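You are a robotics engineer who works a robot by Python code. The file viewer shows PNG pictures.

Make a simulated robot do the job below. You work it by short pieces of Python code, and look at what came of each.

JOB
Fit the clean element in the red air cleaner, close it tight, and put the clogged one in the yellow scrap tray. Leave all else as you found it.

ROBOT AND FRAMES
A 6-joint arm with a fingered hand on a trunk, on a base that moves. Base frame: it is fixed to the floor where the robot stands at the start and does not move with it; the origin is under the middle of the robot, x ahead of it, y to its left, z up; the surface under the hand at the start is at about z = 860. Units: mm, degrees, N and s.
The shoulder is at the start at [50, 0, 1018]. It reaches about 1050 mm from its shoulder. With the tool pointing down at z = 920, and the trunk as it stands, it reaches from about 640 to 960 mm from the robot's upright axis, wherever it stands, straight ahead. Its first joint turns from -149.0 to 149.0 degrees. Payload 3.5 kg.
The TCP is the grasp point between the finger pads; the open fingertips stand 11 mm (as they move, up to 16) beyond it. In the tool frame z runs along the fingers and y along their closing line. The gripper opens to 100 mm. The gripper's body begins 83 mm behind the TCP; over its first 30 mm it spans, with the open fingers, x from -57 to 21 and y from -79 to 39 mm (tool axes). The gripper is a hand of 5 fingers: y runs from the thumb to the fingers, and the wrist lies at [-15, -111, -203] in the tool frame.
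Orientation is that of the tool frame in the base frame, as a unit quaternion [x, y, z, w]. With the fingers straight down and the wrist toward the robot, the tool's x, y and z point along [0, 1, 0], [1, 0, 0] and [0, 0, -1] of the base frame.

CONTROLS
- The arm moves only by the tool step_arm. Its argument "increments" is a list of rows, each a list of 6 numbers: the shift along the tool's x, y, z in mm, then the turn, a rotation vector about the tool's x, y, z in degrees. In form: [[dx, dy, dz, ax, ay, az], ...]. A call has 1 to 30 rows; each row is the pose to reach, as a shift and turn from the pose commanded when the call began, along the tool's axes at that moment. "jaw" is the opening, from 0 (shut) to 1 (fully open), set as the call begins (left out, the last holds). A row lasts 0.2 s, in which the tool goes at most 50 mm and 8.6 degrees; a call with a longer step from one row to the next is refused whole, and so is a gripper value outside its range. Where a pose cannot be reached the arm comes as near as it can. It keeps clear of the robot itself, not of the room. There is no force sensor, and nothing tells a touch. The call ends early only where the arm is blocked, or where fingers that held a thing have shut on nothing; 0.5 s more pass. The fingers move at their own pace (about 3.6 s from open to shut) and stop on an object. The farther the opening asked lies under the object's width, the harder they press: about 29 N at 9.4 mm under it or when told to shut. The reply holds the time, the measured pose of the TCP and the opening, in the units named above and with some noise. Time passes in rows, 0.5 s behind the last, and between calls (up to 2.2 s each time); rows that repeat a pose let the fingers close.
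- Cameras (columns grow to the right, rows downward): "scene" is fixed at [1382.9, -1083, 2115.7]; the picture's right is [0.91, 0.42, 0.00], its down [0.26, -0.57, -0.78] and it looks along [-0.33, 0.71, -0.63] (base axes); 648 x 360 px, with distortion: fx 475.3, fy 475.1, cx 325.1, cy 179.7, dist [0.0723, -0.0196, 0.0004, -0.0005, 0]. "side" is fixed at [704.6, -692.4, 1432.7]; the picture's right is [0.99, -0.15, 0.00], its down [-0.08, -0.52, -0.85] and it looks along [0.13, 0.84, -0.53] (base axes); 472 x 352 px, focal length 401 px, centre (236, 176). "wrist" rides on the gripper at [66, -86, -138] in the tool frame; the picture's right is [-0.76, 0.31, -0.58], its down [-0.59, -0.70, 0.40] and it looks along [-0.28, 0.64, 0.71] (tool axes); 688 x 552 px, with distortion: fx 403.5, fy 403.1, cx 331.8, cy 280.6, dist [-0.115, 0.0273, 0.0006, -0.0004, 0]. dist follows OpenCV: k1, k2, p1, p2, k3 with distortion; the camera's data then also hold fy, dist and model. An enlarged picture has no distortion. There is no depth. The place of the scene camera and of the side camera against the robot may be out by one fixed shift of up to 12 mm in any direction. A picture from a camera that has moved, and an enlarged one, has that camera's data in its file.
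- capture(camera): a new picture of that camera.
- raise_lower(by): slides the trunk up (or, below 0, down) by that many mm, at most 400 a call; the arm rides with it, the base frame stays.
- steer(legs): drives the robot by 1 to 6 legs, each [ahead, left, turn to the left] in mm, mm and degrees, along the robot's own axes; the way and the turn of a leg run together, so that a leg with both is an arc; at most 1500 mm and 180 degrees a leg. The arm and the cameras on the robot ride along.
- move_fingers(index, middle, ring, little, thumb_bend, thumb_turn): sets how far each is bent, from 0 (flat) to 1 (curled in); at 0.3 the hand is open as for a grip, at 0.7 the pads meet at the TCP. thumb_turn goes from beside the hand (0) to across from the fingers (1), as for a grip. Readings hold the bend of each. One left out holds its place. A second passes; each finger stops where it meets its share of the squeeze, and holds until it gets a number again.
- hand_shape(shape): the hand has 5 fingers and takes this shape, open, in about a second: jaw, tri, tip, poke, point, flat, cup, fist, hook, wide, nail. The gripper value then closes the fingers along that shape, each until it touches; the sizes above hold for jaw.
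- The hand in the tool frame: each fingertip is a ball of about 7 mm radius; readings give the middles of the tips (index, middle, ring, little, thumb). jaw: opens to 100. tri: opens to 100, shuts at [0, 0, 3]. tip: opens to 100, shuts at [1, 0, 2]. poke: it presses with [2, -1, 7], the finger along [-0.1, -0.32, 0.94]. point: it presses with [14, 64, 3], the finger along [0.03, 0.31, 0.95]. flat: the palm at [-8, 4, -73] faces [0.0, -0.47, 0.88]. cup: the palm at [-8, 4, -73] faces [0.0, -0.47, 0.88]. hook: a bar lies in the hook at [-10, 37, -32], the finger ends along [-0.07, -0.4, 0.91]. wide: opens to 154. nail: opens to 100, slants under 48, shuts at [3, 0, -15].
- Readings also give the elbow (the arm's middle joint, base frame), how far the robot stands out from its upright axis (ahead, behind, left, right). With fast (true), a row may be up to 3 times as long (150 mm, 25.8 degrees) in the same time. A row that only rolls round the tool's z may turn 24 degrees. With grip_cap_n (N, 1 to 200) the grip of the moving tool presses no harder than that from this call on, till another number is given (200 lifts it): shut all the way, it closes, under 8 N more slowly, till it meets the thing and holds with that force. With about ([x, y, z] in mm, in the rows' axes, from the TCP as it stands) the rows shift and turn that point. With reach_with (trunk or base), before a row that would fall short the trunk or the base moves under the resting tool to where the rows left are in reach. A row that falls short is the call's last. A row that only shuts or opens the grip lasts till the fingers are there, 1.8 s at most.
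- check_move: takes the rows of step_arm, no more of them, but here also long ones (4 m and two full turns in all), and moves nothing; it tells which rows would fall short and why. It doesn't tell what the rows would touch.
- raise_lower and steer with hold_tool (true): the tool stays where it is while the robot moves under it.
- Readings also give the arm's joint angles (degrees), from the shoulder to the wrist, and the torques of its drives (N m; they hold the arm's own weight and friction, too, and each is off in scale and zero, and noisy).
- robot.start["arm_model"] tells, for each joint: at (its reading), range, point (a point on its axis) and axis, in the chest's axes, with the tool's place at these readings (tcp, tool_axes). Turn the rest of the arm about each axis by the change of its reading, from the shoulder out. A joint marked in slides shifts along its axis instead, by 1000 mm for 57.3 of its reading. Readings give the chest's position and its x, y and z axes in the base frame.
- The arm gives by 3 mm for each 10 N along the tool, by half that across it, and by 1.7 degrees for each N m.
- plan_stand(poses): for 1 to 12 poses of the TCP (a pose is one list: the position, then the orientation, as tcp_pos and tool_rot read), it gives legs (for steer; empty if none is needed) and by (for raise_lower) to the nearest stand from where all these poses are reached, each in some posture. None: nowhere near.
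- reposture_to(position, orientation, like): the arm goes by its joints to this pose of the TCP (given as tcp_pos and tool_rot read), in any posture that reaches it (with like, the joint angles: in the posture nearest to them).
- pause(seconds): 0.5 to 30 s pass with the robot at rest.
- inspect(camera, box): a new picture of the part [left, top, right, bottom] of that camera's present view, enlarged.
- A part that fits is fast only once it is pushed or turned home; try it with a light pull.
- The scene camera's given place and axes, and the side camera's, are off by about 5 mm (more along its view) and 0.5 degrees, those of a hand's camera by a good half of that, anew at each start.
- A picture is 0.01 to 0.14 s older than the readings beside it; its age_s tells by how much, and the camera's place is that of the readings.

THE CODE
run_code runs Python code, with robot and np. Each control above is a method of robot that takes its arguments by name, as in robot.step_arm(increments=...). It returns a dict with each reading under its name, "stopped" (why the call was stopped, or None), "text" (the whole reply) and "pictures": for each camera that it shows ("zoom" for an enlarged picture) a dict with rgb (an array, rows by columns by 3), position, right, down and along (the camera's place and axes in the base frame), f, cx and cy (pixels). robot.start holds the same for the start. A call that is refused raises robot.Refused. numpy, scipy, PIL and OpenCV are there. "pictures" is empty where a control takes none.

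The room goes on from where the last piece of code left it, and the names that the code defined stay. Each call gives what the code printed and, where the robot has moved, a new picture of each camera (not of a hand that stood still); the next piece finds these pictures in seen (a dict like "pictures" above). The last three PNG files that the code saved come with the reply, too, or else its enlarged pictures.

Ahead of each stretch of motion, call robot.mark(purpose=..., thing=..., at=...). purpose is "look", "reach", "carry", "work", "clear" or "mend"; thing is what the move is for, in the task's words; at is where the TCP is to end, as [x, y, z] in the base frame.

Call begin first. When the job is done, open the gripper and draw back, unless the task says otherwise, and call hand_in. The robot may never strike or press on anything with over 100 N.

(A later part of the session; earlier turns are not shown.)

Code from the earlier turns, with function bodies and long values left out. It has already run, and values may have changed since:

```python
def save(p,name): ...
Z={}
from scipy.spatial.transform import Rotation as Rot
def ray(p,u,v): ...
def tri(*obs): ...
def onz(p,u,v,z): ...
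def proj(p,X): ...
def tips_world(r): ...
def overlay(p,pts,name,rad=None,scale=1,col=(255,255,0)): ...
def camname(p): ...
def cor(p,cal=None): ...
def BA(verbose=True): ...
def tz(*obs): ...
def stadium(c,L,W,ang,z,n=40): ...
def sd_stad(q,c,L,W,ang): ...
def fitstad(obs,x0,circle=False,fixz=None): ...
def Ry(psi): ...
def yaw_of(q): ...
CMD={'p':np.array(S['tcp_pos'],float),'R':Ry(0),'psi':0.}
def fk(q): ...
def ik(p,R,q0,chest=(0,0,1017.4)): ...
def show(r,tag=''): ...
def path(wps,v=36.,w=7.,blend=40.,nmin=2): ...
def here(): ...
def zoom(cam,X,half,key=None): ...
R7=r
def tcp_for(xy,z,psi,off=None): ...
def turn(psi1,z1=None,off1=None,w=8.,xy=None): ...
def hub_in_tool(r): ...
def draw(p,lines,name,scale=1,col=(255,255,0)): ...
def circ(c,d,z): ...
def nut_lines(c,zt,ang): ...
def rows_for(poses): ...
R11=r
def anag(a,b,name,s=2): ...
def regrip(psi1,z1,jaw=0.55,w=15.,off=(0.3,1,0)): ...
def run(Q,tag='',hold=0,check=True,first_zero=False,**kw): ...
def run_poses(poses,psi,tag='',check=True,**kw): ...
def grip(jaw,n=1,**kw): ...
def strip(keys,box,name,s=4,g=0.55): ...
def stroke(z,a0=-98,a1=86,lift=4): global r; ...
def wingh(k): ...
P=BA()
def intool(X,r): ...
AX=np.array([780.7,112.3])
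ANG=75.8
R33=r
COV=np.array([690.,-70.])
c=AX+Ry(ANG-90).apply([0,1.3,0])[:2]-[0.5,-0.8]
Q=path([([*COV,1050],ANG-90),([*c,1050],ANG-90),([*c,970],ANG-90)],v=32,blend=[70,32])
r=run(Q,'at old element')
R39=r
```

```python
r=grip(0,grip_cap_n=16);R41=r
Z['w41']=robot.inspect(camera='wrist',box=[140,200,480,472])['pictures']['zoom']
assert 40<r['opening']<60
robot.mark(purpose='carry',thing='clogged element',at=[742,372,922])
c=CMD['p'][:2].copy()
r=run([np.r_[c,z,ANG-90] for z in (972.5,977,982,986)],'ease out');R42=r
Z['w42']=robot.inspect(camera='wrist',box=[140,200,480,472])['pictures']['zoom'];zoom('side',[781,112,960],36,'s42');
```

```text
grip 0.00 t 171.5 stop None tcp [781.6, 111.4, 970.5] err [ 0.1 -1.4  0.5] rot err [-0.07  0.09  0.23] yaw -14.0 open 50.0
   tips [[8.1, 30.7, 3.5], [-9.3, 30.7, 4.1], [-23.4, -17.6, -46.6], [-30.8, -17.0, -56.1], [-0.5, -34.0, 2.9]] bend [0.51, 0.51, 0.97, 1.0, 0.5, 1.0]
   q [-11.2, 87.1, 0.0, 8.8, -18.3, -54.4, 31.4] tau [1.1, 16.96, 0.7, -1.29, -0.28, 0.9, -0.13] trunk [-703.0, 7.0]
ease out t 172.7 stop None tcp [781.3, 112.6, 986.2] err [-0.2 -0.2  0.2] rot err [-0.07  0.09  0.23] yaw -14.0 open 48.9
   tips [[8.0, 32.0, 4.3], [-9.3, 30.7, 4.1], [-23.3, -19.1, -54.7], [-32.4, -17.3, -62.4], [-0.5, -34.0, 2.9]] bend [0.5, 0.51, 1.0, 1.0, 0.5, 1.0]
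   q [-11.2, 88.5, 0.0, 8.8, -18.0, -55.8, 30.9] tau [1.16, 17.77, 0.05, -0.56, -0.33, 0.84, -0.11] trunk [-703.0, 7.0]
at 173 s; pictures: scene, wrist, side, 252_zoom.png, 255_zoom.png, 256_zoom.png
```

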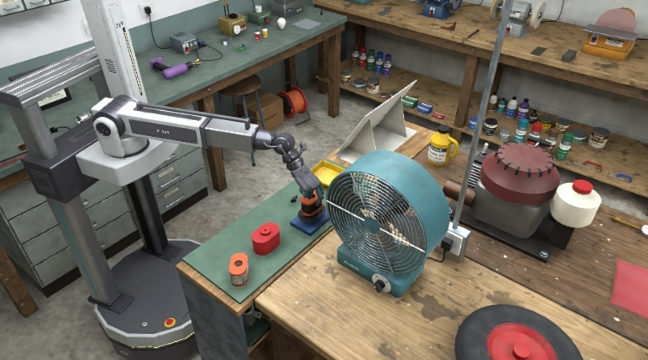

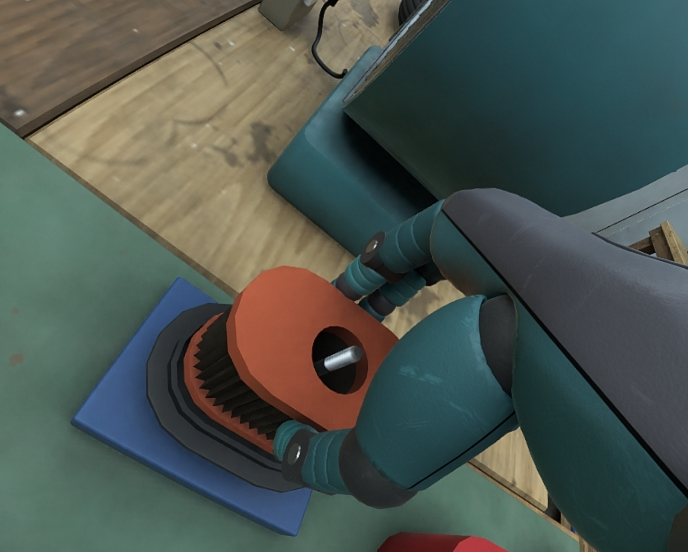

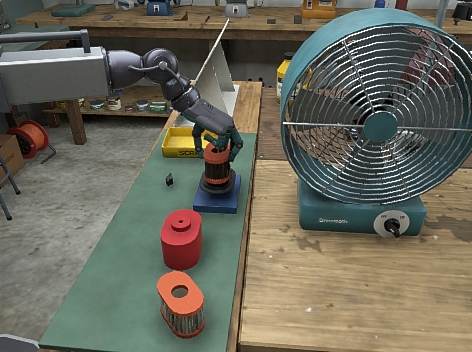

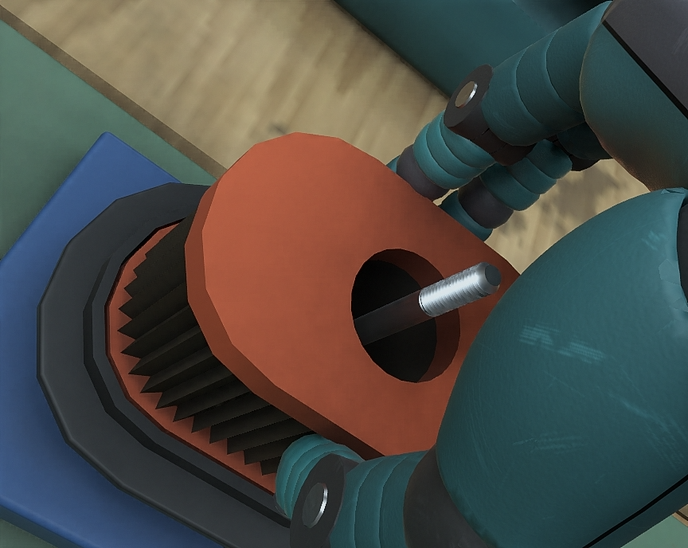

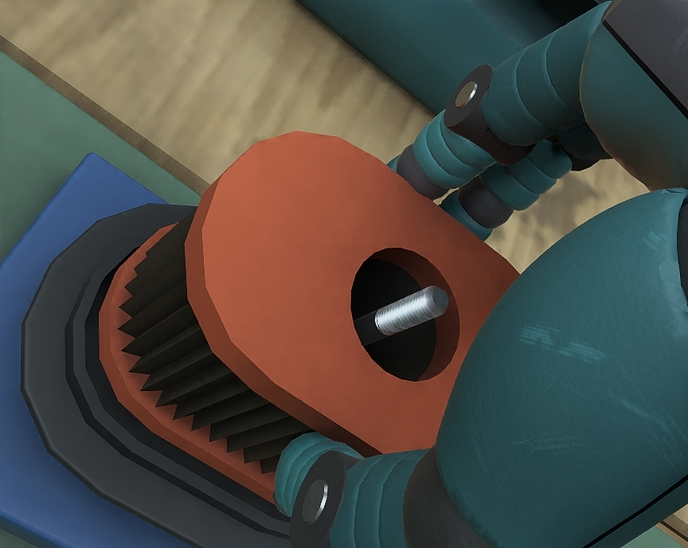

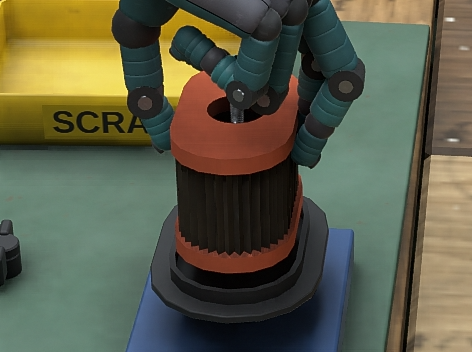

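```python
TR=np.array([742.,371.5])
Q=path([([*c,1105],ANG-90),([*TR,1070],20),([*TR,930],20)],v=32,blend=[36,90])
Q=np.vstack([Q,[*TR,925,20],[*TR,922.3,20]]);print(Q)
r=run(Q,'old in tray');R43=r
Z['w43']=robot.inspect(camera='wrist',box=[140,200,480,472])['pictures']['zoom'];zoom('side',[*TR,910],36,'s43');zoom('side',[781,112,950],30,'s44');zoom('scene',[781,112,950],25,'c44');
```

```text
[[ 781.46  112.78  998.43  -14.2 ]
 [ 781.46  112.78 1023.28  -14.2 ]
 [ 781.46  112.78 1054.35  -14.2 ]
 [ 781.09  115.23 1085.15  -13.88]
 [ 777.4   139.38 1100.75  -10.68]
 [ 772.75  169.87 1097.28   -6.65]
 [ 768.11  200.32 1093.16   -2.63]
 [ 763.47  230.76 1089.04    1.4 ]
 [ 758.82  261.2  1084.92    5.42]
 [ 754.19  291.61 1080.58    9.44]
 [ 749.72  320.89 1071.48   13.31]
 [ 745.87  346.1  1054.05   16.64]
 [ 743.3   362.98 1028.33   18.87]
 [ 742.15  370.49  998.31   19.87]
 [ 742.    371.5   967.28   20.  ]
 [ 742.    371.5   942.43   20.  ]
 [ 742.    371.5   930.     20.  ]
 [ 742.    371.5   925.     20.  ]
 [ 742.    371.5   922.3    20.  ]]
old in tray t 176.8 stop None tcp [743.2, 371.5, 924.1] err [1.2 0.  1.8] rot err [0.23 0.12 0.04] yaw 20.0 open 49.3
   tips [[9.2, 32.5, 3.3], [-9.3, 30.7, 4.1], [-23.3, -19.1, -54.7], [-32.4, -17.3, -62.4], [-0.5, -34.0, 2.9]] bend [0.5, 0.5, 1.0, 1.0, 0.5, 1.0]
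   q [-28.1, 83.4, 0.0, 11.4, -6.3, -47.0, 10.9] tau [1.0, 14.74, 0.71, -2.97, -0.18, 0.57, -0.04] trunk [-703.0, 7.0]
at 177 s; pictures: scene, wrist, side, 261_zoom.png, 262_zoom.png, 263_zoom.png
```

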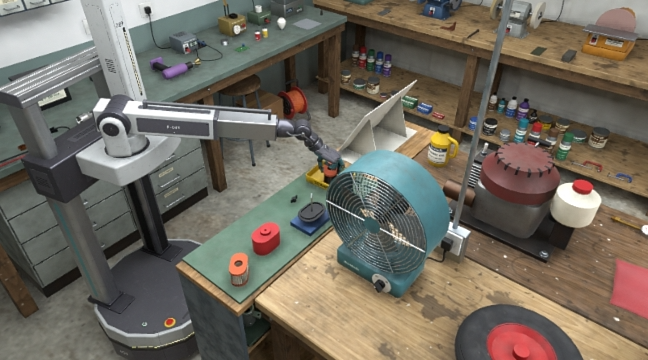

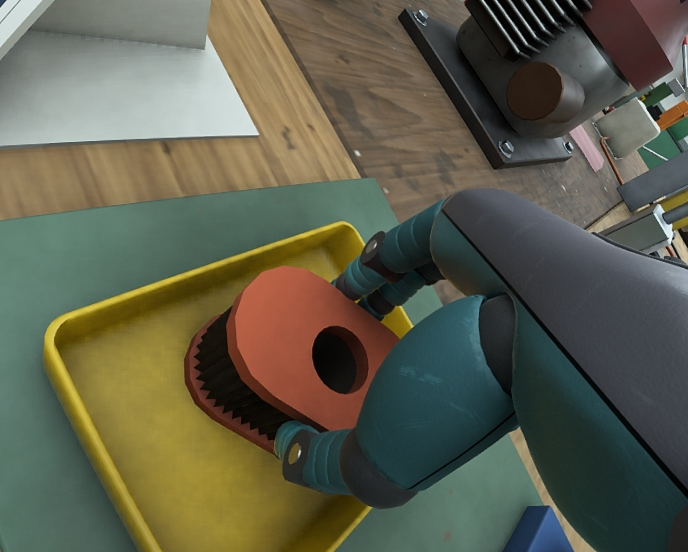

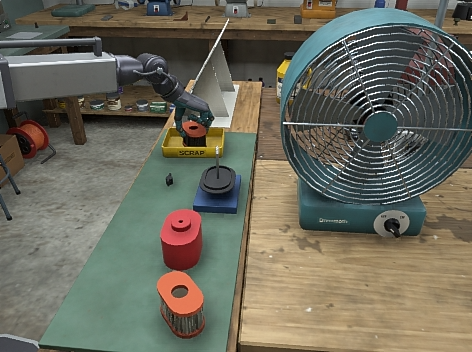

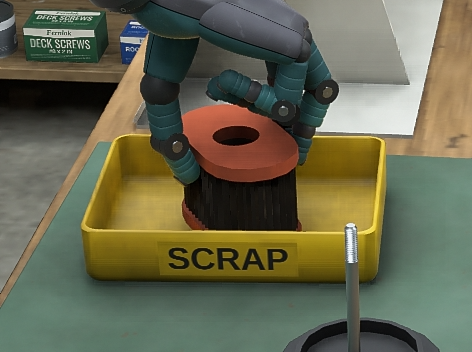

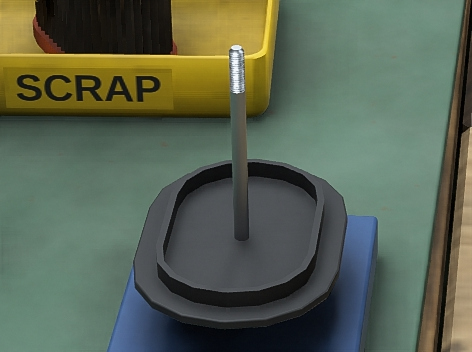

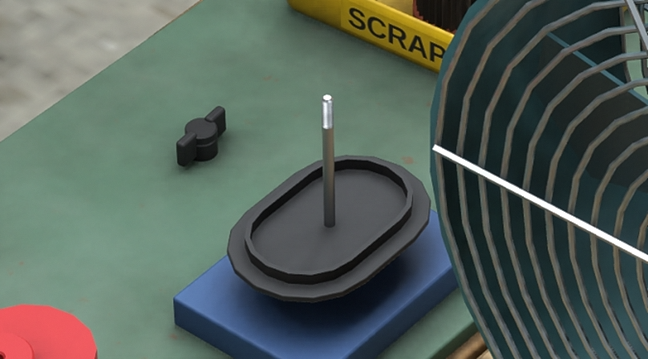

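```python
fe=fitstad({'s2':[(134,104),(138,78),(153,57),(178,43),(207,39),(237,42),(263,55),(326,137),(332,155),(328,183),(306,204),(278,216),(243,219),(210,215),(184,193)],
 'c2':[(252,187),(263,201),(283,211),(307,212),(331,207),(350,195),(362,178),(374,105),(368,88),(347,75),(322,71),(297,75),(275,90),(264,108)],
 'w2':[(266,300),(276,345),(302,385),(333,408),(368,413),(480,396),(512,380),(533,345),(541,300),(538,240),(520,187)],
 'w12':[(321,69),(344,65),(373,73),(403,92),(431,120),(455,155),(509,309),(513,346),(506,371),(486,381),(458,375),(426,355),(394,323),(366,281),(315,90)]},[679,-229,932,96,56,115]);print(fe)
print(fitstad({'s2':[(148,205),(156,230),(202,298),(222,318),(250,326),(282,323),(310,309),(330,290),(338,262)],'c2':[(265,258),(275,280),(295,289),(318,291),(342,286),(360,275),(372,258)],'w2':[(116,336),(130,368),(158,391),(185,398),(212,400)]},[679,-231,871,80,55,110]))
EL=P['hole'][:2].copy();EA=115.7
robot.mark(purpose='clear',thing='clogged element',at=[742,372,1000])
r=grip(0.76)
g=tcp_for(EL,920,EA-90,np.array([0,-1.3,0]))-[0.6,-1.2,0]
robot.mark(purpose='reach',thing='clean element',at=[float(a) for a in g.round()])
Q=path([([*TR,1050],20),([*g[:2],1045],EA-90),([*g[:2],958],EA-90)],v=42,blend=[85,65])
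r=run(Q,'over clean element');R45=r
Z['w45']=robot.inspect(camera='wrist',box=[120,230,460,502])['pictures']['zoom'];zoom('side',[*EL,925],50,'s45');zoom('side',[*TR,910],36,'s46')
draw(Z['w45'],[stadium(EL,96,56.3,EA,932.4),circ(EL,28,932.4),stadium(EL,96,56.3,EA,872.4)],'a.png');save(Z['s45'],'b.png');save(Z['s46'],'c.png')
```

```text
(array([ 678.6 , -229.21,  932.81,   95.44,   56.04,  115.95]), np.float64(1.77))
(array([ 678.64, -229.25,  873.1 ,   95.25,   56.  ,  116.01]), np.float64(0.64))
grip 0.76 t 178.5 stop None tcp [741.6, 371.9, 922.6] err [-0.4  0.4  0.3] rot err [0.23 0.12 0.04] yaw 20.0 open 76.1
   tips [[9.3, 44.6, 3.5], [-7.3, 44.9, 4.2], [-23.9, -17.1, -40.5], [-32.8, -16.2, -48.9], [0.0, -45.7, 2.5]] bend [0.4, 0.4, 0.94, 0.96, 0.39, 0.99]
   q [-28.1, 83.3, 0.0, 11.4, -6.3, -46.9, 10.9] tau [0.73, 17.78, 0.1, -3.11, -0.06, 0.84, -0.05] trunk [-703.0, 7.0]
over clean element t 183.7 stop None tcp [680.0, -227.5, 959.1] err [ 0.7 -0.5  1.1] rot err [ 0.26 -0.02  0.13] yaw 25.8 open 76.3
   tips [[9.3, 44.6, 3.5], [-7.3, 44.9, 4.2], [-23.9, -17.1, -40.5], [-32.8, -16.2, -48.9], [0.0, -45.7, 2.5]] bend [0.4, 0.4, 0.94, 0.96, 0.39, 0.99]
   q [28.4, 85.8, 0.0, 7.6, 32.6, -66.0, -62.4] tau [1.05, 15.95, 0.85, -2.77, 0.59, 0.57, -0.13] trunk [-703.0, 7.0]
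at 184 s; pictures: scene, wrist, side, a.png, b.png, c.png
```

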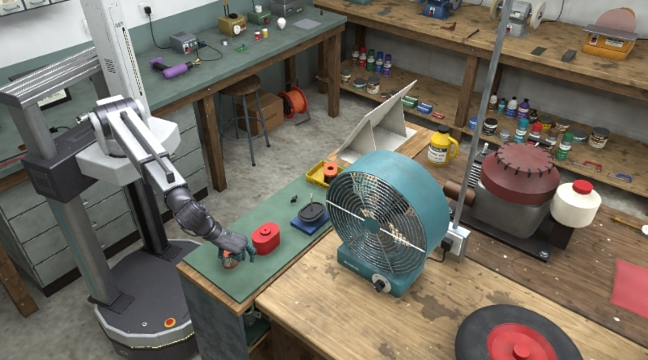

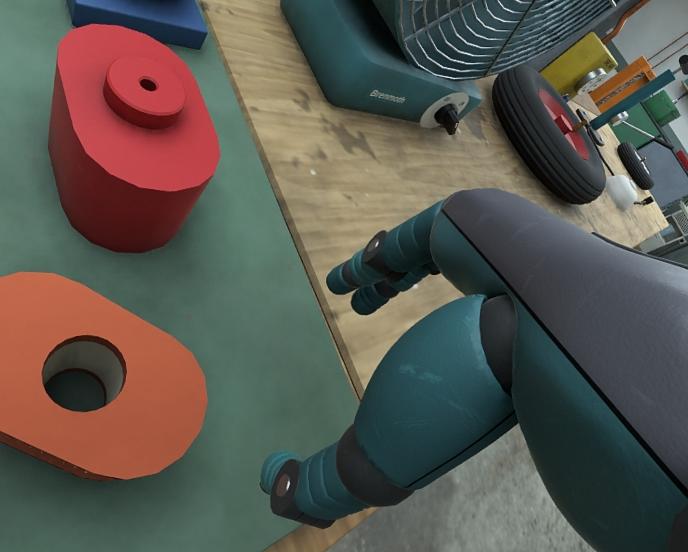

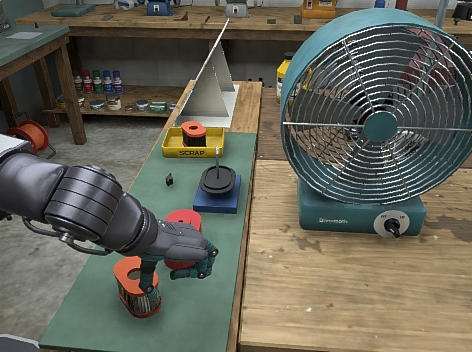

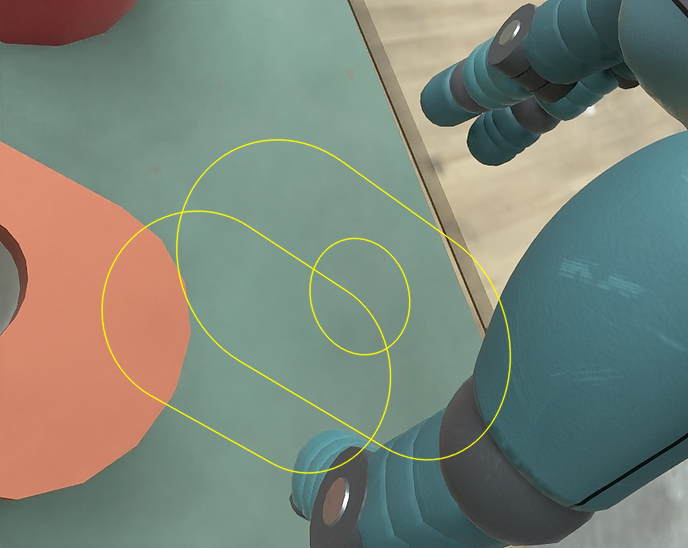

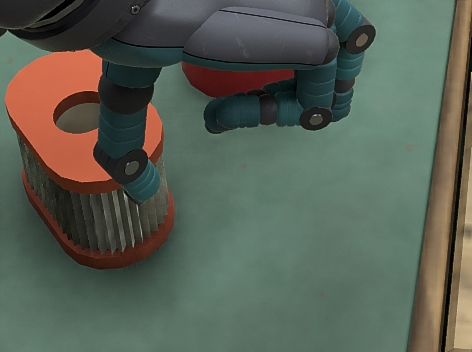

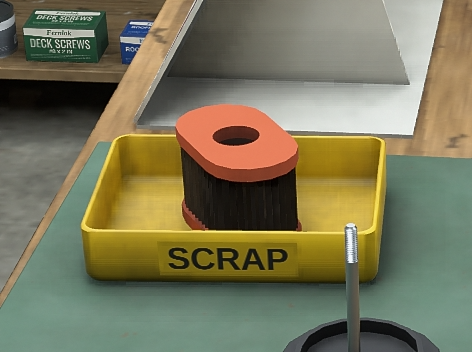

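```python
Z['w47']=robot.inspect(camera='wrist',box=[0,255,300,495])['pictures']['zoom']
Z['s47']=robot.inspect(camera='side',box=[96,246,178,329])['pictures']['zoom']
Z['c47']=robot.inspect(camera='scene',box=[200,230,270,285])['pictures']['zoom']
print(onz(cor(seen['wrist']),84,373,932.4))
```

```text
[ 606.49 -178.72  932.4 ]
at 184 s; pictures: 272_zoom.png, 273_zoom.png, 274_zoom.png
```

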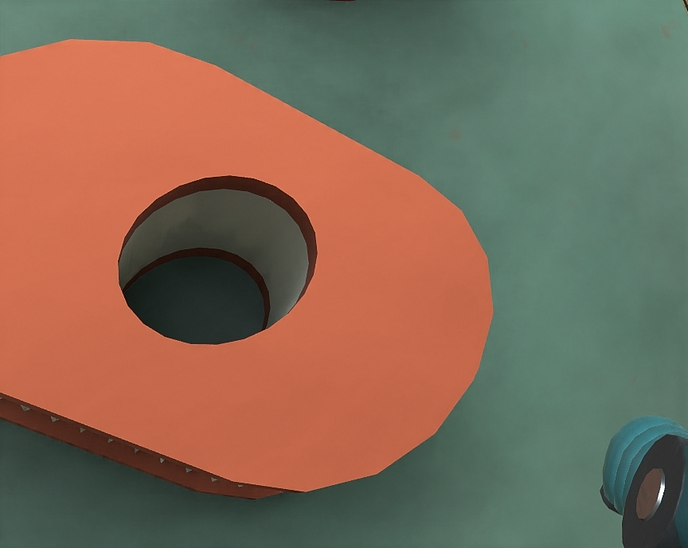

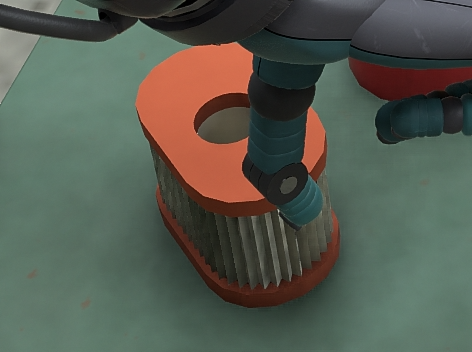

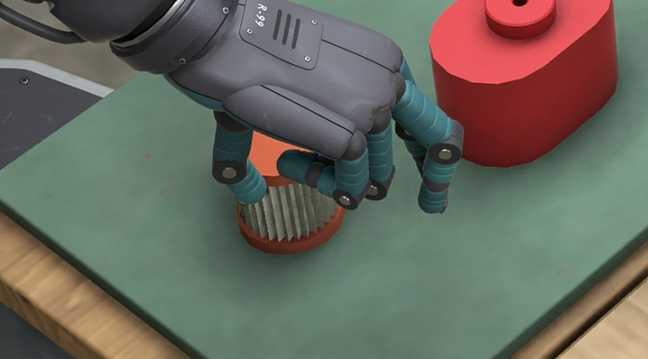

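```python
fh=fitstad({'w47':[(118,272),(125,240),(160,198),(230,176),(290,197),(317,250),(300,300),(265,329),(205,345),(145,325)],'s47':[(194,122),(205,101),(230,92),(215,144)]},[606,-179,932,28,28,0],True);print(fh)
fe=fitstad({'w47':[(0,55),(72,39),(149,42),(217,66),(420,176),(462,210),(487,258),(493,313),(476,375),(436,433),(376,474),(305,492),(234,482),(0,392)],'s47':[(135,100),(140,78),(155,59),(180,46),(190,186),(210,199),(245,203),(327,138)]},[606,-179,932,96,56,115]);print(fe)
a=onz(cor(Z['w47']),217,66,932.4);b=onz(cor(Z['w47']),420,176,932.4);print(np.degrees(np.arctan2(*(a-b)[1::-1])))
a=onz(cor(Z['w47']),0,392,932.4);b=onz(cor(Z['w47']),234,482,932.4);print(np.degrees(np.arctan2(*(a-b)[1::-1])))
print('cover hole',onz(cor(seen['wrist']),148,84,948.6),onz(cor(Z['s40']),230,131,948.6))
EL=fh[0][:2];EA=fe[0][5]
g=tcp_for(EL,920,EA-90,np.array([0,-1.3,0]))
print(g,ik(g,Ry(EA-90),r['joint angles'],(0,0,1207.4)))
print(robot.check_move(increments=rows_for([(g+[0,0,45],Ry(EA-90)),(g,Ry(EA-90)),(g+[0,0,100],Ry(EA-90))]))['text'])
for t in ([9,52,0],[24,62,-35],[-9,52,0]): 
    X=g+Ry(EA-90).apply(t);print(X,sd_stad(X,[688.7,-71],112,71,75.8))
```

```text
(array([ 606.86, -179.07,  933.02,   28.  ,   27.9 ,   -0.  ]), np.float64(0.73))
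(array([ 606.27, -178.36,  932.81,   96.91,   56.23,  120.31]), np.float64(1.45))
119.70856950695996
119.49177710558477
cover hole [688.43 -70.09 948.6 ] [688.26 -70.19 948.6 ]
[ 607.98 -178.42  920.  ] [ 27.75  80.98   0.     3.23  34.64 -63.87 -68.97]
every row is in reach
fingertips at the last pose, as now bent (base frame): [[643.0, -149.0, 1017.0], [652.0, -163.0, 1016.0], [606.0, -209.0, 1061.0], [612.0, -216.0, 1069.0], [569.0, -202.0, 1017.0]]
[ 648.33 -144.4   920.  ] 28.644080620819167
[ 649.39 -126.41  955.  ] 13.873701333113125
[ 657.41 -159.94  920.  ] 38.390552554687204
at 184 s; pictures: scene, wrist, side
```

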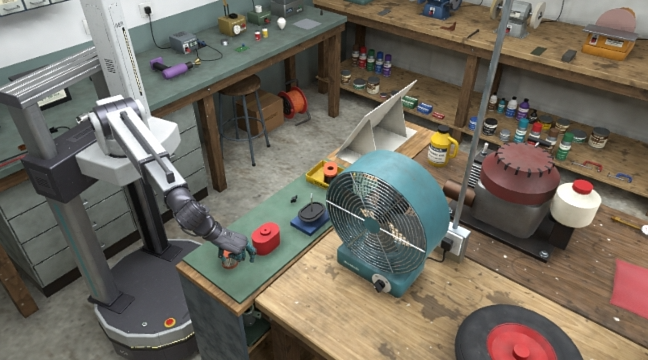

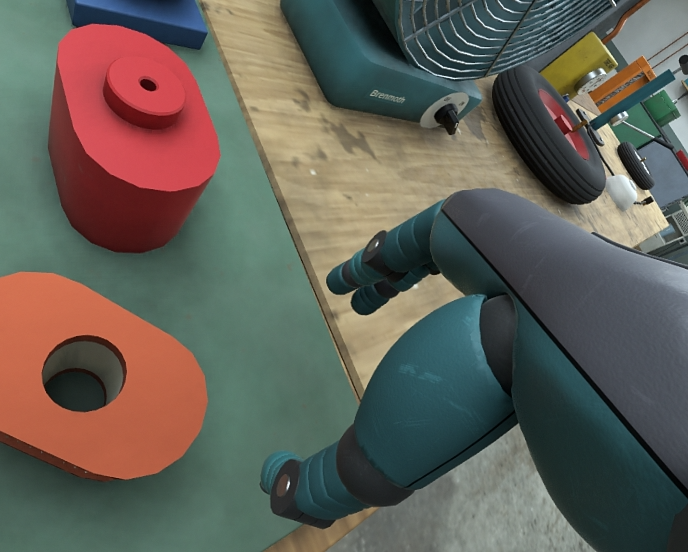

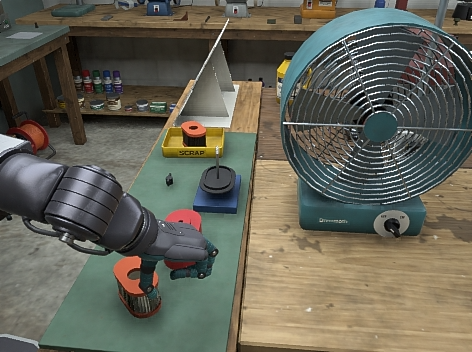

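```python
EA=119.6;EL=np.array([606.6,-178.9])
g=tcp_for(EL,920.3,EA-90,np.array([0,-1.3,0]))-[0.6,-0.6,0]
robot.mark(purpose='reach',thing='clean element',at=[float(a) for a in g.round()])
Q=path([([*g[:2],964],EA-90),(g,EA-90)],v=22,blend=16)
r=run(Q,'at clean element');R48=r
Z['w48']=robot.inspect(camera='wrist',box=[140,200,480,472])['pictures']['zoom']
anag(Z['w39'],Z['w48'],'a.png',1);save(Z['w48'],'b.png')
```

```text
at clean element t 185.9 stop None tcp [607.4, -177.3, 920.4] err [0.3 0.4 0.1] rot err [ 0.04 -0.16 -0.01] yaw 29.6 open 76.3
   tips [[9.3, 44.6, 3.5], [-7.3, 44.9, 4.2], [-23.9, -17.1, -40.5], [-32.8, -16.2, -48.9], [0.0, -45.7, 2.5]] bend [0.4, 0.4, 0.94, 0.96, 0.39, 0.99]
   q [27.7, 81.1, 0.0, 3.2, 34.6, -63.5, -68.1] tau [0.6, 14.27, 0.85, -4.16, 0.7, 0.3, -0.04] trunk [-703.0, 7.0]
at 186 s; pictures: scene, wrist, side, a.png, b.png
```

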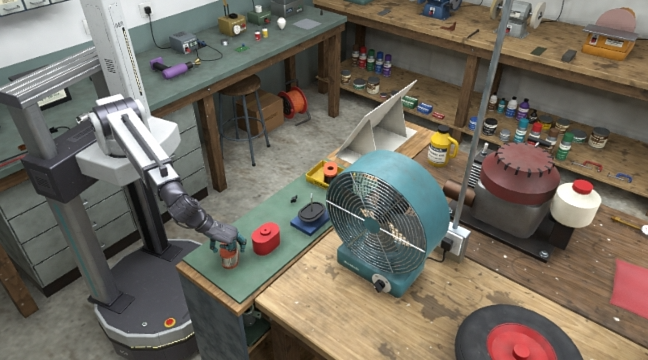

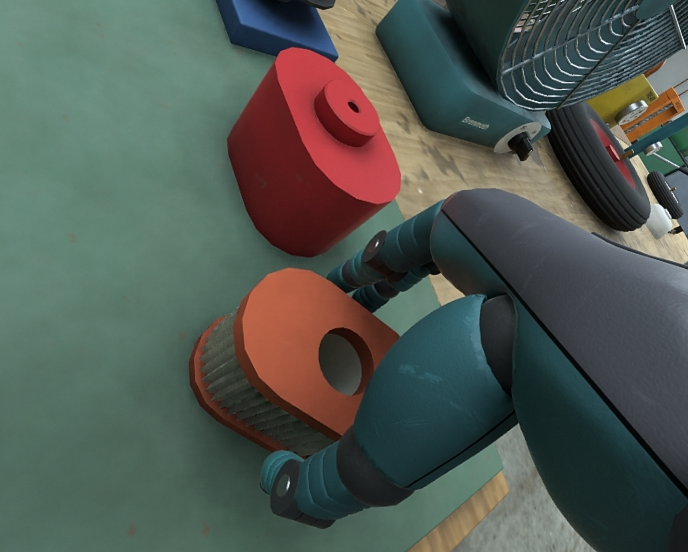

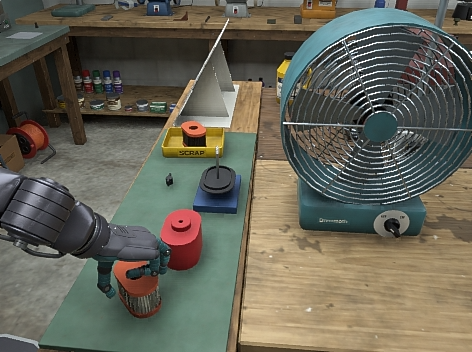

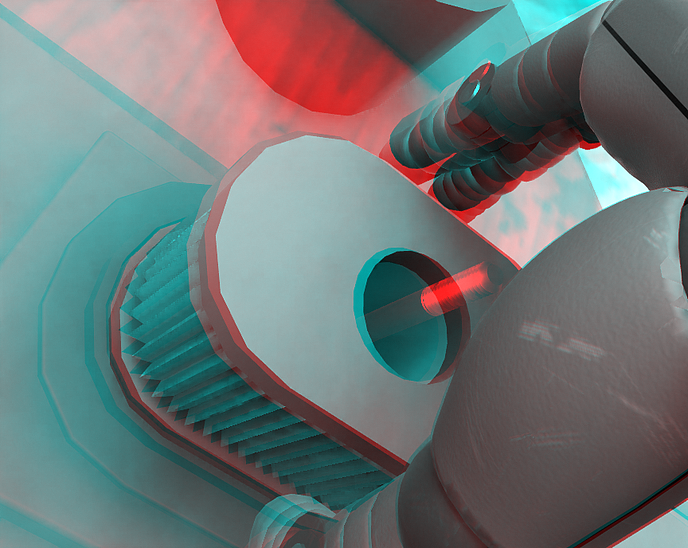

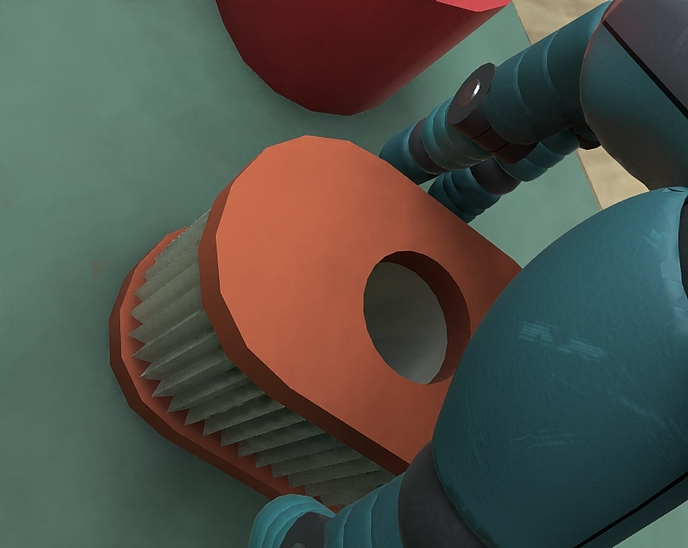

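```python
r=grip(0,grip_cap_n=16);R49=r
Z['w49']=robot.inspect(camera='wrist',box=[140,200,480,472])['pictures']['zoom']
anag(Z['w42'],Z['w49'],'a.png',1);save(Z['w49'],'b.png')
```

```text
grip 0.00 t 188.6 stop None tcp [607.5, -177.2, 920.6] err [0.4 0.5 0.3] rot err [-0.06 -0.1  -0.01] yaw 29.6 open 51.0
   tips [[10.0, 31.2, 4.3], [-9.4, 29.7, 3.4], [-22.9, -19.1, -46.5], [-30.9, -16.7, -57.5], [0.4, -34.7, 3.8]] bend [0.51, 0.51, 0.97, 1.0, 0.5, 1.0]
   q [27.7, 81.1, 0.0, 3.2, 34.5, -63.5, -68.1] tau [0.78, 13.87, 0.17, -4.21, 0.5, 0.26, -0.14] trunk [-703.0, 7.0]
at 189 s; pictures: scene, wrist, side, a.png, b.png
```

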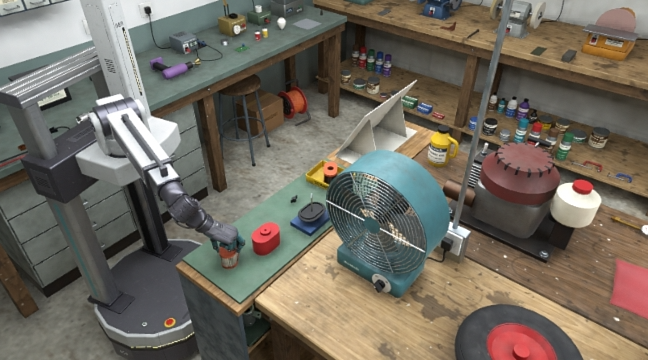

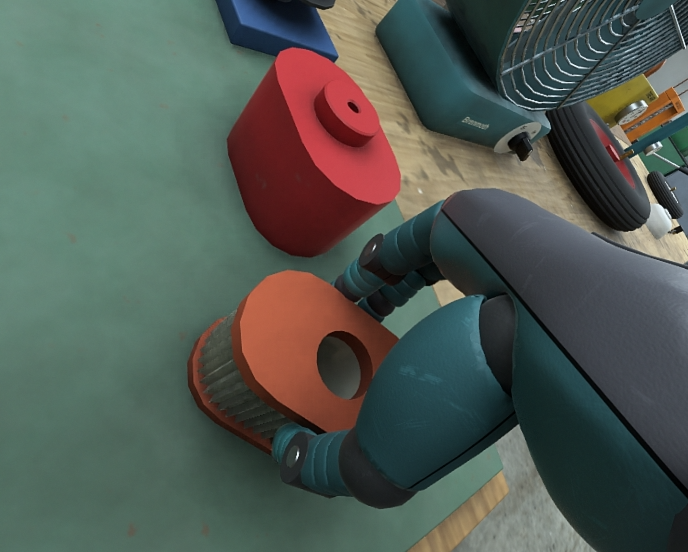

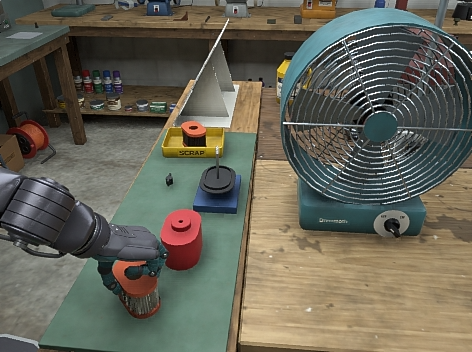

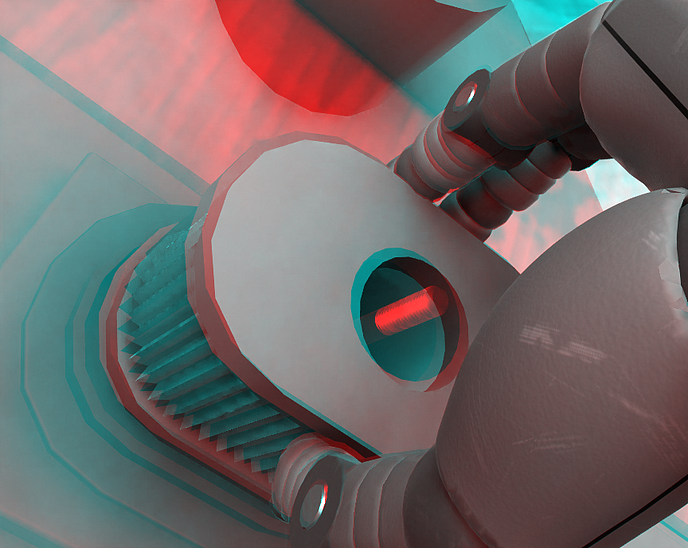

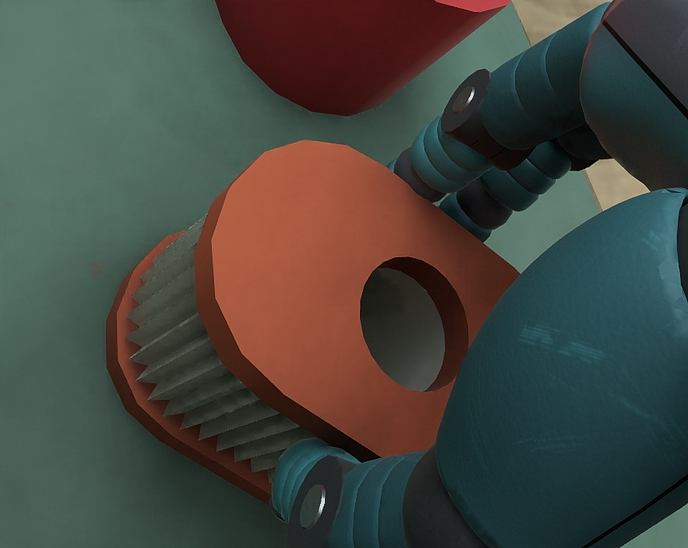

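```python
CAMT=None
def wtool(z):
    """a wrist picture with its camera expressed in the tool frame (noise free)"""
    q=dict(z);q.update(CAMT);q.pop('cor',None)
    return cor(q)
acc=[]
for zk,rr in (('w7',R7),('w11',R11),('w33',R33),('w39',R39),('w49',R49),('w42',R42),('w45',R45)):
    Ri=Rot.from_quat(rr['tool_rot']).inv();p=Z[zk]
    acc.append([Ri.apply(p['position']-np.array(rr['tcp_pos'])),Ri.apply(p['right']),Ri.apply(p['down']),Ri.apply(p['along'])])
acc=np.array(acc);print(acc[:,0]);m=acc.mean(0)
CAMT=dict(position=m[0],right=m[1],down=m[2],along=m[3])
o=onz(wtool(Z['w42']),405,314,-12.3);n=onz(wtool(Z['w49']),414,324,-12.3);print(o,n)
c=np.array([781.46,112.78])+Ry(ANG-90).apply(o-n)[:2];print(c)
robot.mark(purpose='carry',thing='clean element',at=[round(c[0]),round(c[1]),970])
Q=path([([*CMD['p'][:2],1095],EA-90),([*c,1098],ANG-90),([*c,985],ANG-90)],v=32,blend=[85,34]);print(Q)
r=run(Q,'clean over seat');R50=r
Z['w50']=robot.inspect(camera='wrist',box=[140,200,480,472])['pictures']['zoom'];zoom('side',[781,112,960],36,'s50');
anag(Z['w42'],Z['w50'],'a.png',1);save(Z['w50'],'b.png');anag(Z['s42'],Z['s50'],'c.png',2)
```

```text
[[  65.49  -86.34 -138.53]
 [  66.23  -87.13 -139.35]
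 [  65.13  -87.94 -139.89]
 [  66.56  -86.23 -138.9 ]
 [  65.93  -86.83 -138.7 ]
 [  65.61  -86.   -139.1 ]
 [  65.56  -86.52 -138.05]]
[  1.67  -2.11 -12.3 ] [ -1.06  -2.82 -12.3 ]
[782.81 115.25]
[[ 607.13 -177.66  933.01   29.6 ]
 [ 607.13 -177.66  958.42   29.6 ]
 [ 607.13 -177.66  990.19   29.6 ]
 [ 607.39 -177.22 1021.95   29.53]
 [ 610.97 -171.25 1052.8    28.64]
 [ 620.51 -155.34 1078.16   26.26]
 [ 635.07 -131.08 1092.01   22.63]
 [ 651.25 -104.09 1095.75   18.6 ]
 [ 667.59  -76.85 1096.03   14.53]
 [ 683.94  -49.6  1096.31   10.45]
 [ 700.28  -22.36 1096.59    6.38]
 [ 716.62    4.88 1096.87    2.3 ]
 [ 732.96   32.13 1097.15   -1.77]
 [ 749.3    59.37 1097.43   -5.84]
 [ 765.64   86.62 1097.69   -9.92]
 [ 780.01  110.58 1085.66  -13.5 ]
 [ 782.81  115.25 1054.89  -14.2 ]
 [ 782.81  115.25 1023.12  -14.2 ]
 [ 782.81  115.25  997.71  -14.2 ]
 [ 782.81  115.25  985.    -14.2 ]]
clean over seat t 193.7 stop None tcp [782.2, 113.4, 983.8] err [-0.6 -1.9 -1.2] rot err [0.   0.   0.07] yaw -14.1 open 50.1
   tips [[10.0, 31.2, 4.3], [-9.6, 31.4, 3.9], [-23.1, -20.3, -53.7], [-30.9, -17.6, -63.4], [0.4, -34.7, 3.8]] bend [0.51, 0.51, 1.0, 1.0, 0.5, 1.0]
   q [-11.4, 88.4, 0.0, 8.8, -18.2, -55.5, 31.4] tau [0.92, 16.5, -0.04, -0.22, -0.22, 0.99, -0.15] trunk [-703.0, 7.0]
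at 194 s; pictures: scene, wrist, side, a.png, b.png, c.png
```

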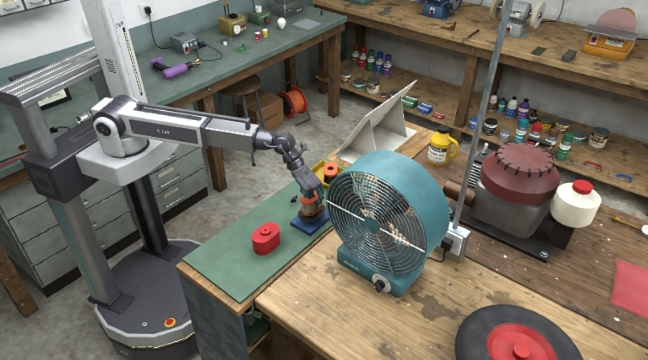

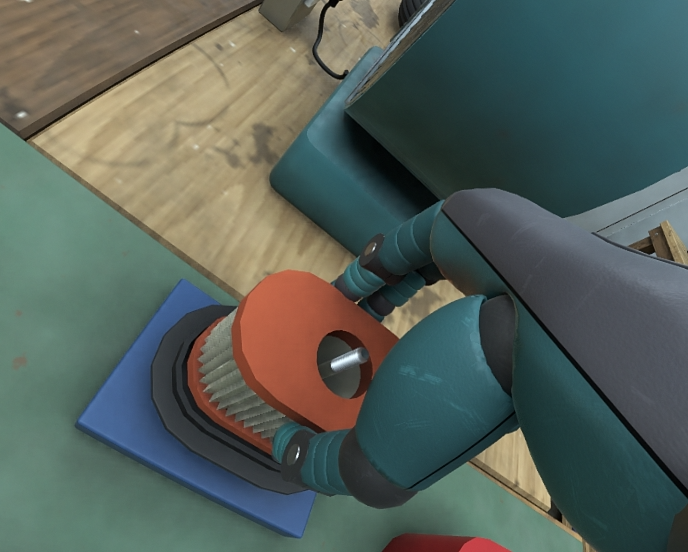

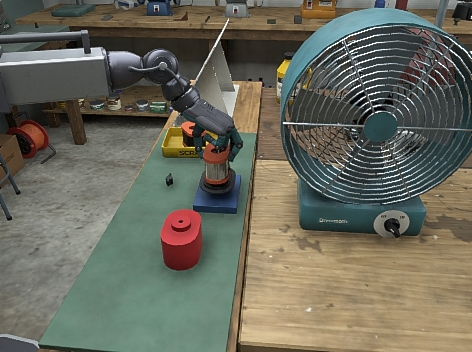

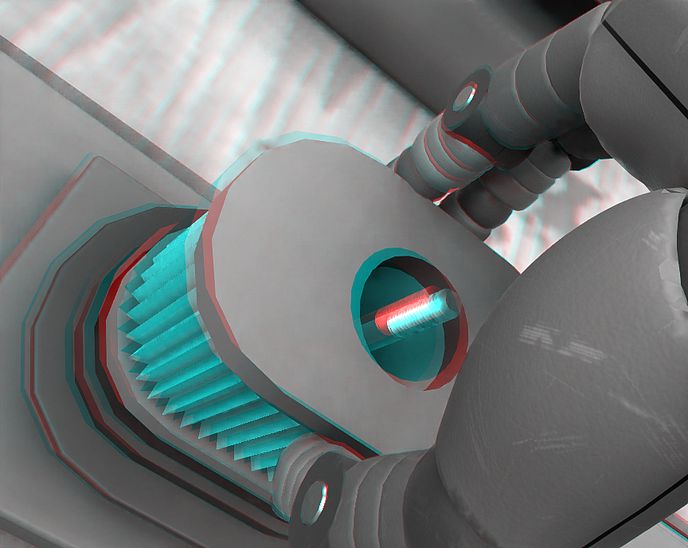

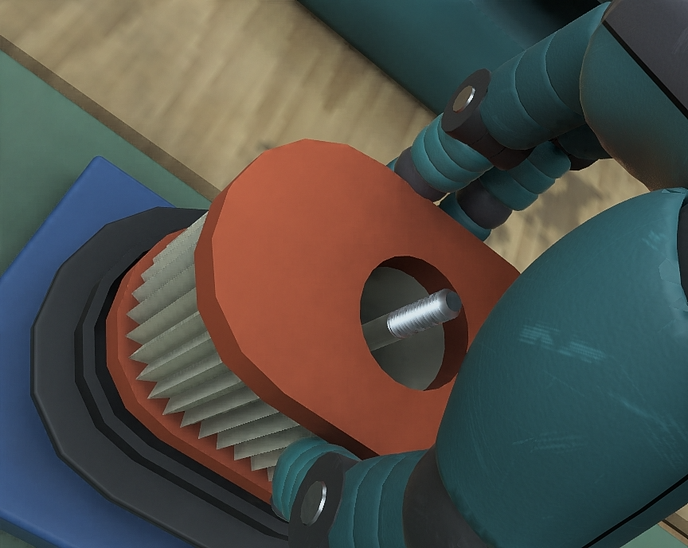

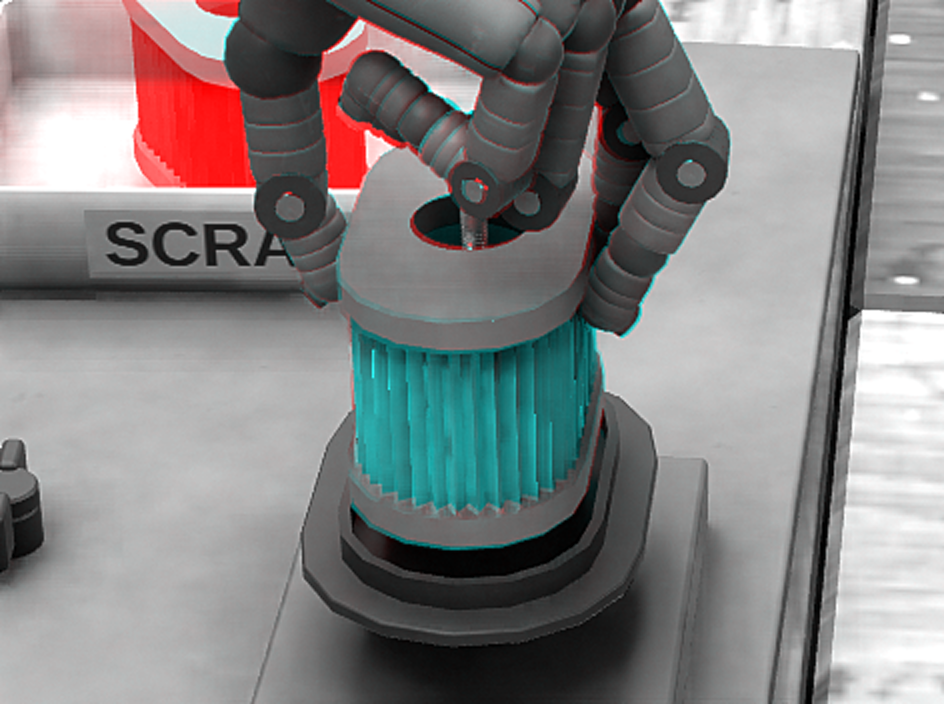

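```python
robot.mark(purpose='work',thing='clean element',at=[round(c[0]),round(c[1]),968])
r=run([np.r_[c,z,ANG-90] for z in (982,978.5,975,972,969.5,967.5)],'seat');R51=r
Z['w51']=robot.inspect(camera='wrist',box=[140,200,480,472])['pictures']['zoom'];zoom('side',[781,112,960],36,'s51');
anag(Z['w41'],Z['w51'],'a.png',1);save(Z['w51'],'b.png');anag(Z['s37'],Z['s51'],'c.png',2)
```

```text
seat t 195.2 stop None tcp [782.4, 115.3, 969.9] err [-0.4  0.   2.4] rot err [ 0.16 -0.02  0.23] yaw -14.0 open 50.1
   tips [[10.0, 31.2, 4.3], [-9.6, 31.4, 3.9], [-23.1, -20.3, -53.7], [-30.2, -16.6, -62.6], [0.4, -34.7, 3.8]] bend [0.51, 0.51, 1.0, 1.0, 0.5, 1.0]
   q [-11.4, 87.0, 0.0, 8.9, -18.5, -54.2, 32.0] tau [0.97, 13.92, -0.03, -1.85, -0.04, 0.08, -0.19] trunk [-703.0, 7.0]
at 195 s; pictures: scene, wrist, side, a.png, b.png, c.png
```

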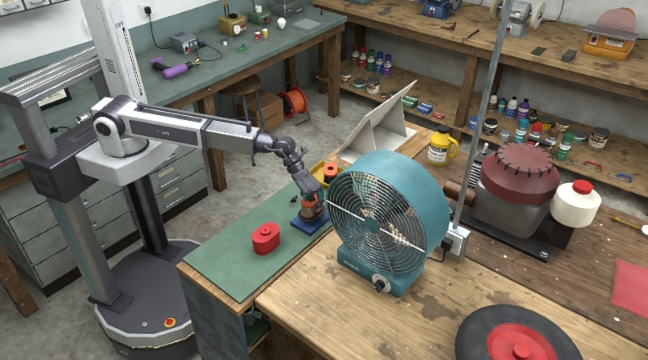

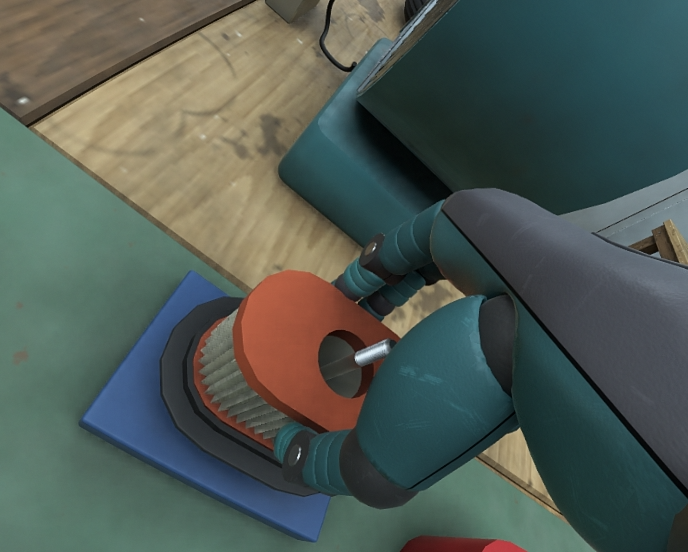

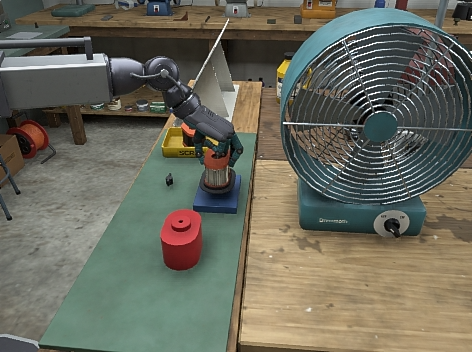

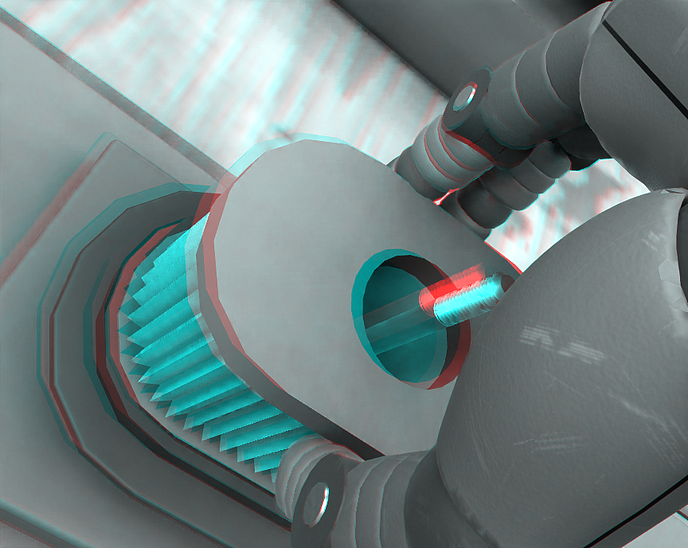

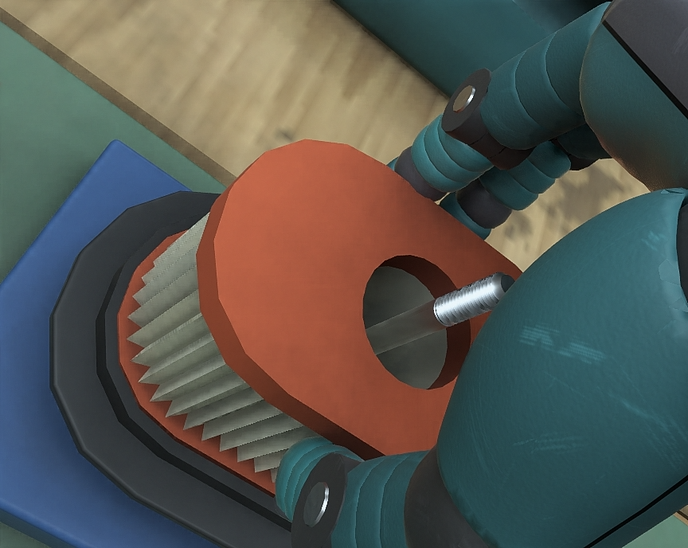

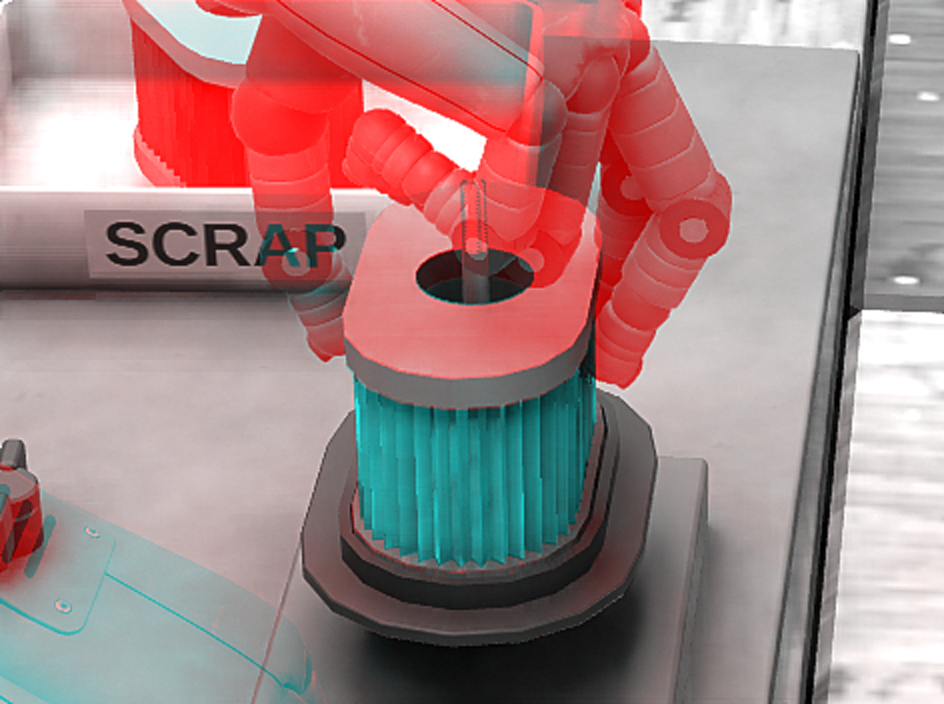

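```python
robot.mark(purpose='clear',thing='clean element',at=[783,115,1040])
r=grip(0.88)
robot.mark(purpose='reach',thing='cover of the red air cleaner',at=[690,-70,924])
Q=path([([*c,1055],ANG-90),([*COV,1035],ANG-90),([*COV,972],ANG-90)],v=32,blend=[38,50])
r=run(Q,'over cover');R52=r
zoom('side',[781,112,960],36,'s52');zoom('scene',[781,112,960],28,'c52');zoom('side',[*COV,915],45,'s53')
anag(Z['s37'],Z['s52'],'a.png',2);anag(Z['c37'],Z['c52'],'b.png',2);anag(Z['s40'],Z['s53'],'c.png',1)
```

```text
grip 0.88 t 197.1 stop None tcp [783.1, 115.0, 966.8] err [ 0.3 -0.3 -0.7] rot err [0.09 0.07 0.07] yaw -14.1 open 88.3
   tips [[8.5, 50.7, 2.0], [-8.8, 51.5, 4.1], [-23.6, -17.6, -41.1], [-32.7, -15.9, -50.0], [0.1, -51.5, 2.8]] bend [0.34, 0.35, 0.94, 0.97, 0.35, 0.99]
   q [-11.5, 86.8, 0.0, 8.9, -18.6, -54.1, 32.1] tau [1.2, 17.22, 0.62, -1.24, -0.34, 0.76, -0.08] trunk [-703.0, 7.0]
over cover t 199.9 stop None tcp [691.0, -70.8, 970.3] err [ 1.  -0.8 -1.7] rot err [ 0.07 -0.09  0.23] yaw -14.0 open 88.3
   tips [[8.5, 50.7, 2.0], [-8.8, 51.5, 4.1], [-23.7, -15.5, -39.9], [-33.3, -16.0, -49.2], [0.1, -51.5, 2.8]] bend [0.34, 0.35, 0.93, 0.96, 0.35, 0.99]
   q [6.5, 86.6, 0.0, 3.1, -5.8, -50.0, 9.9] tau [0.07, 14.57, 0.33, -1.84, -0.19, 0.91, -0.12] trunk [-703.0, 7.0]
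at 200 s; pictures: scene, wrist, side, a.png, b.png, c.png
```

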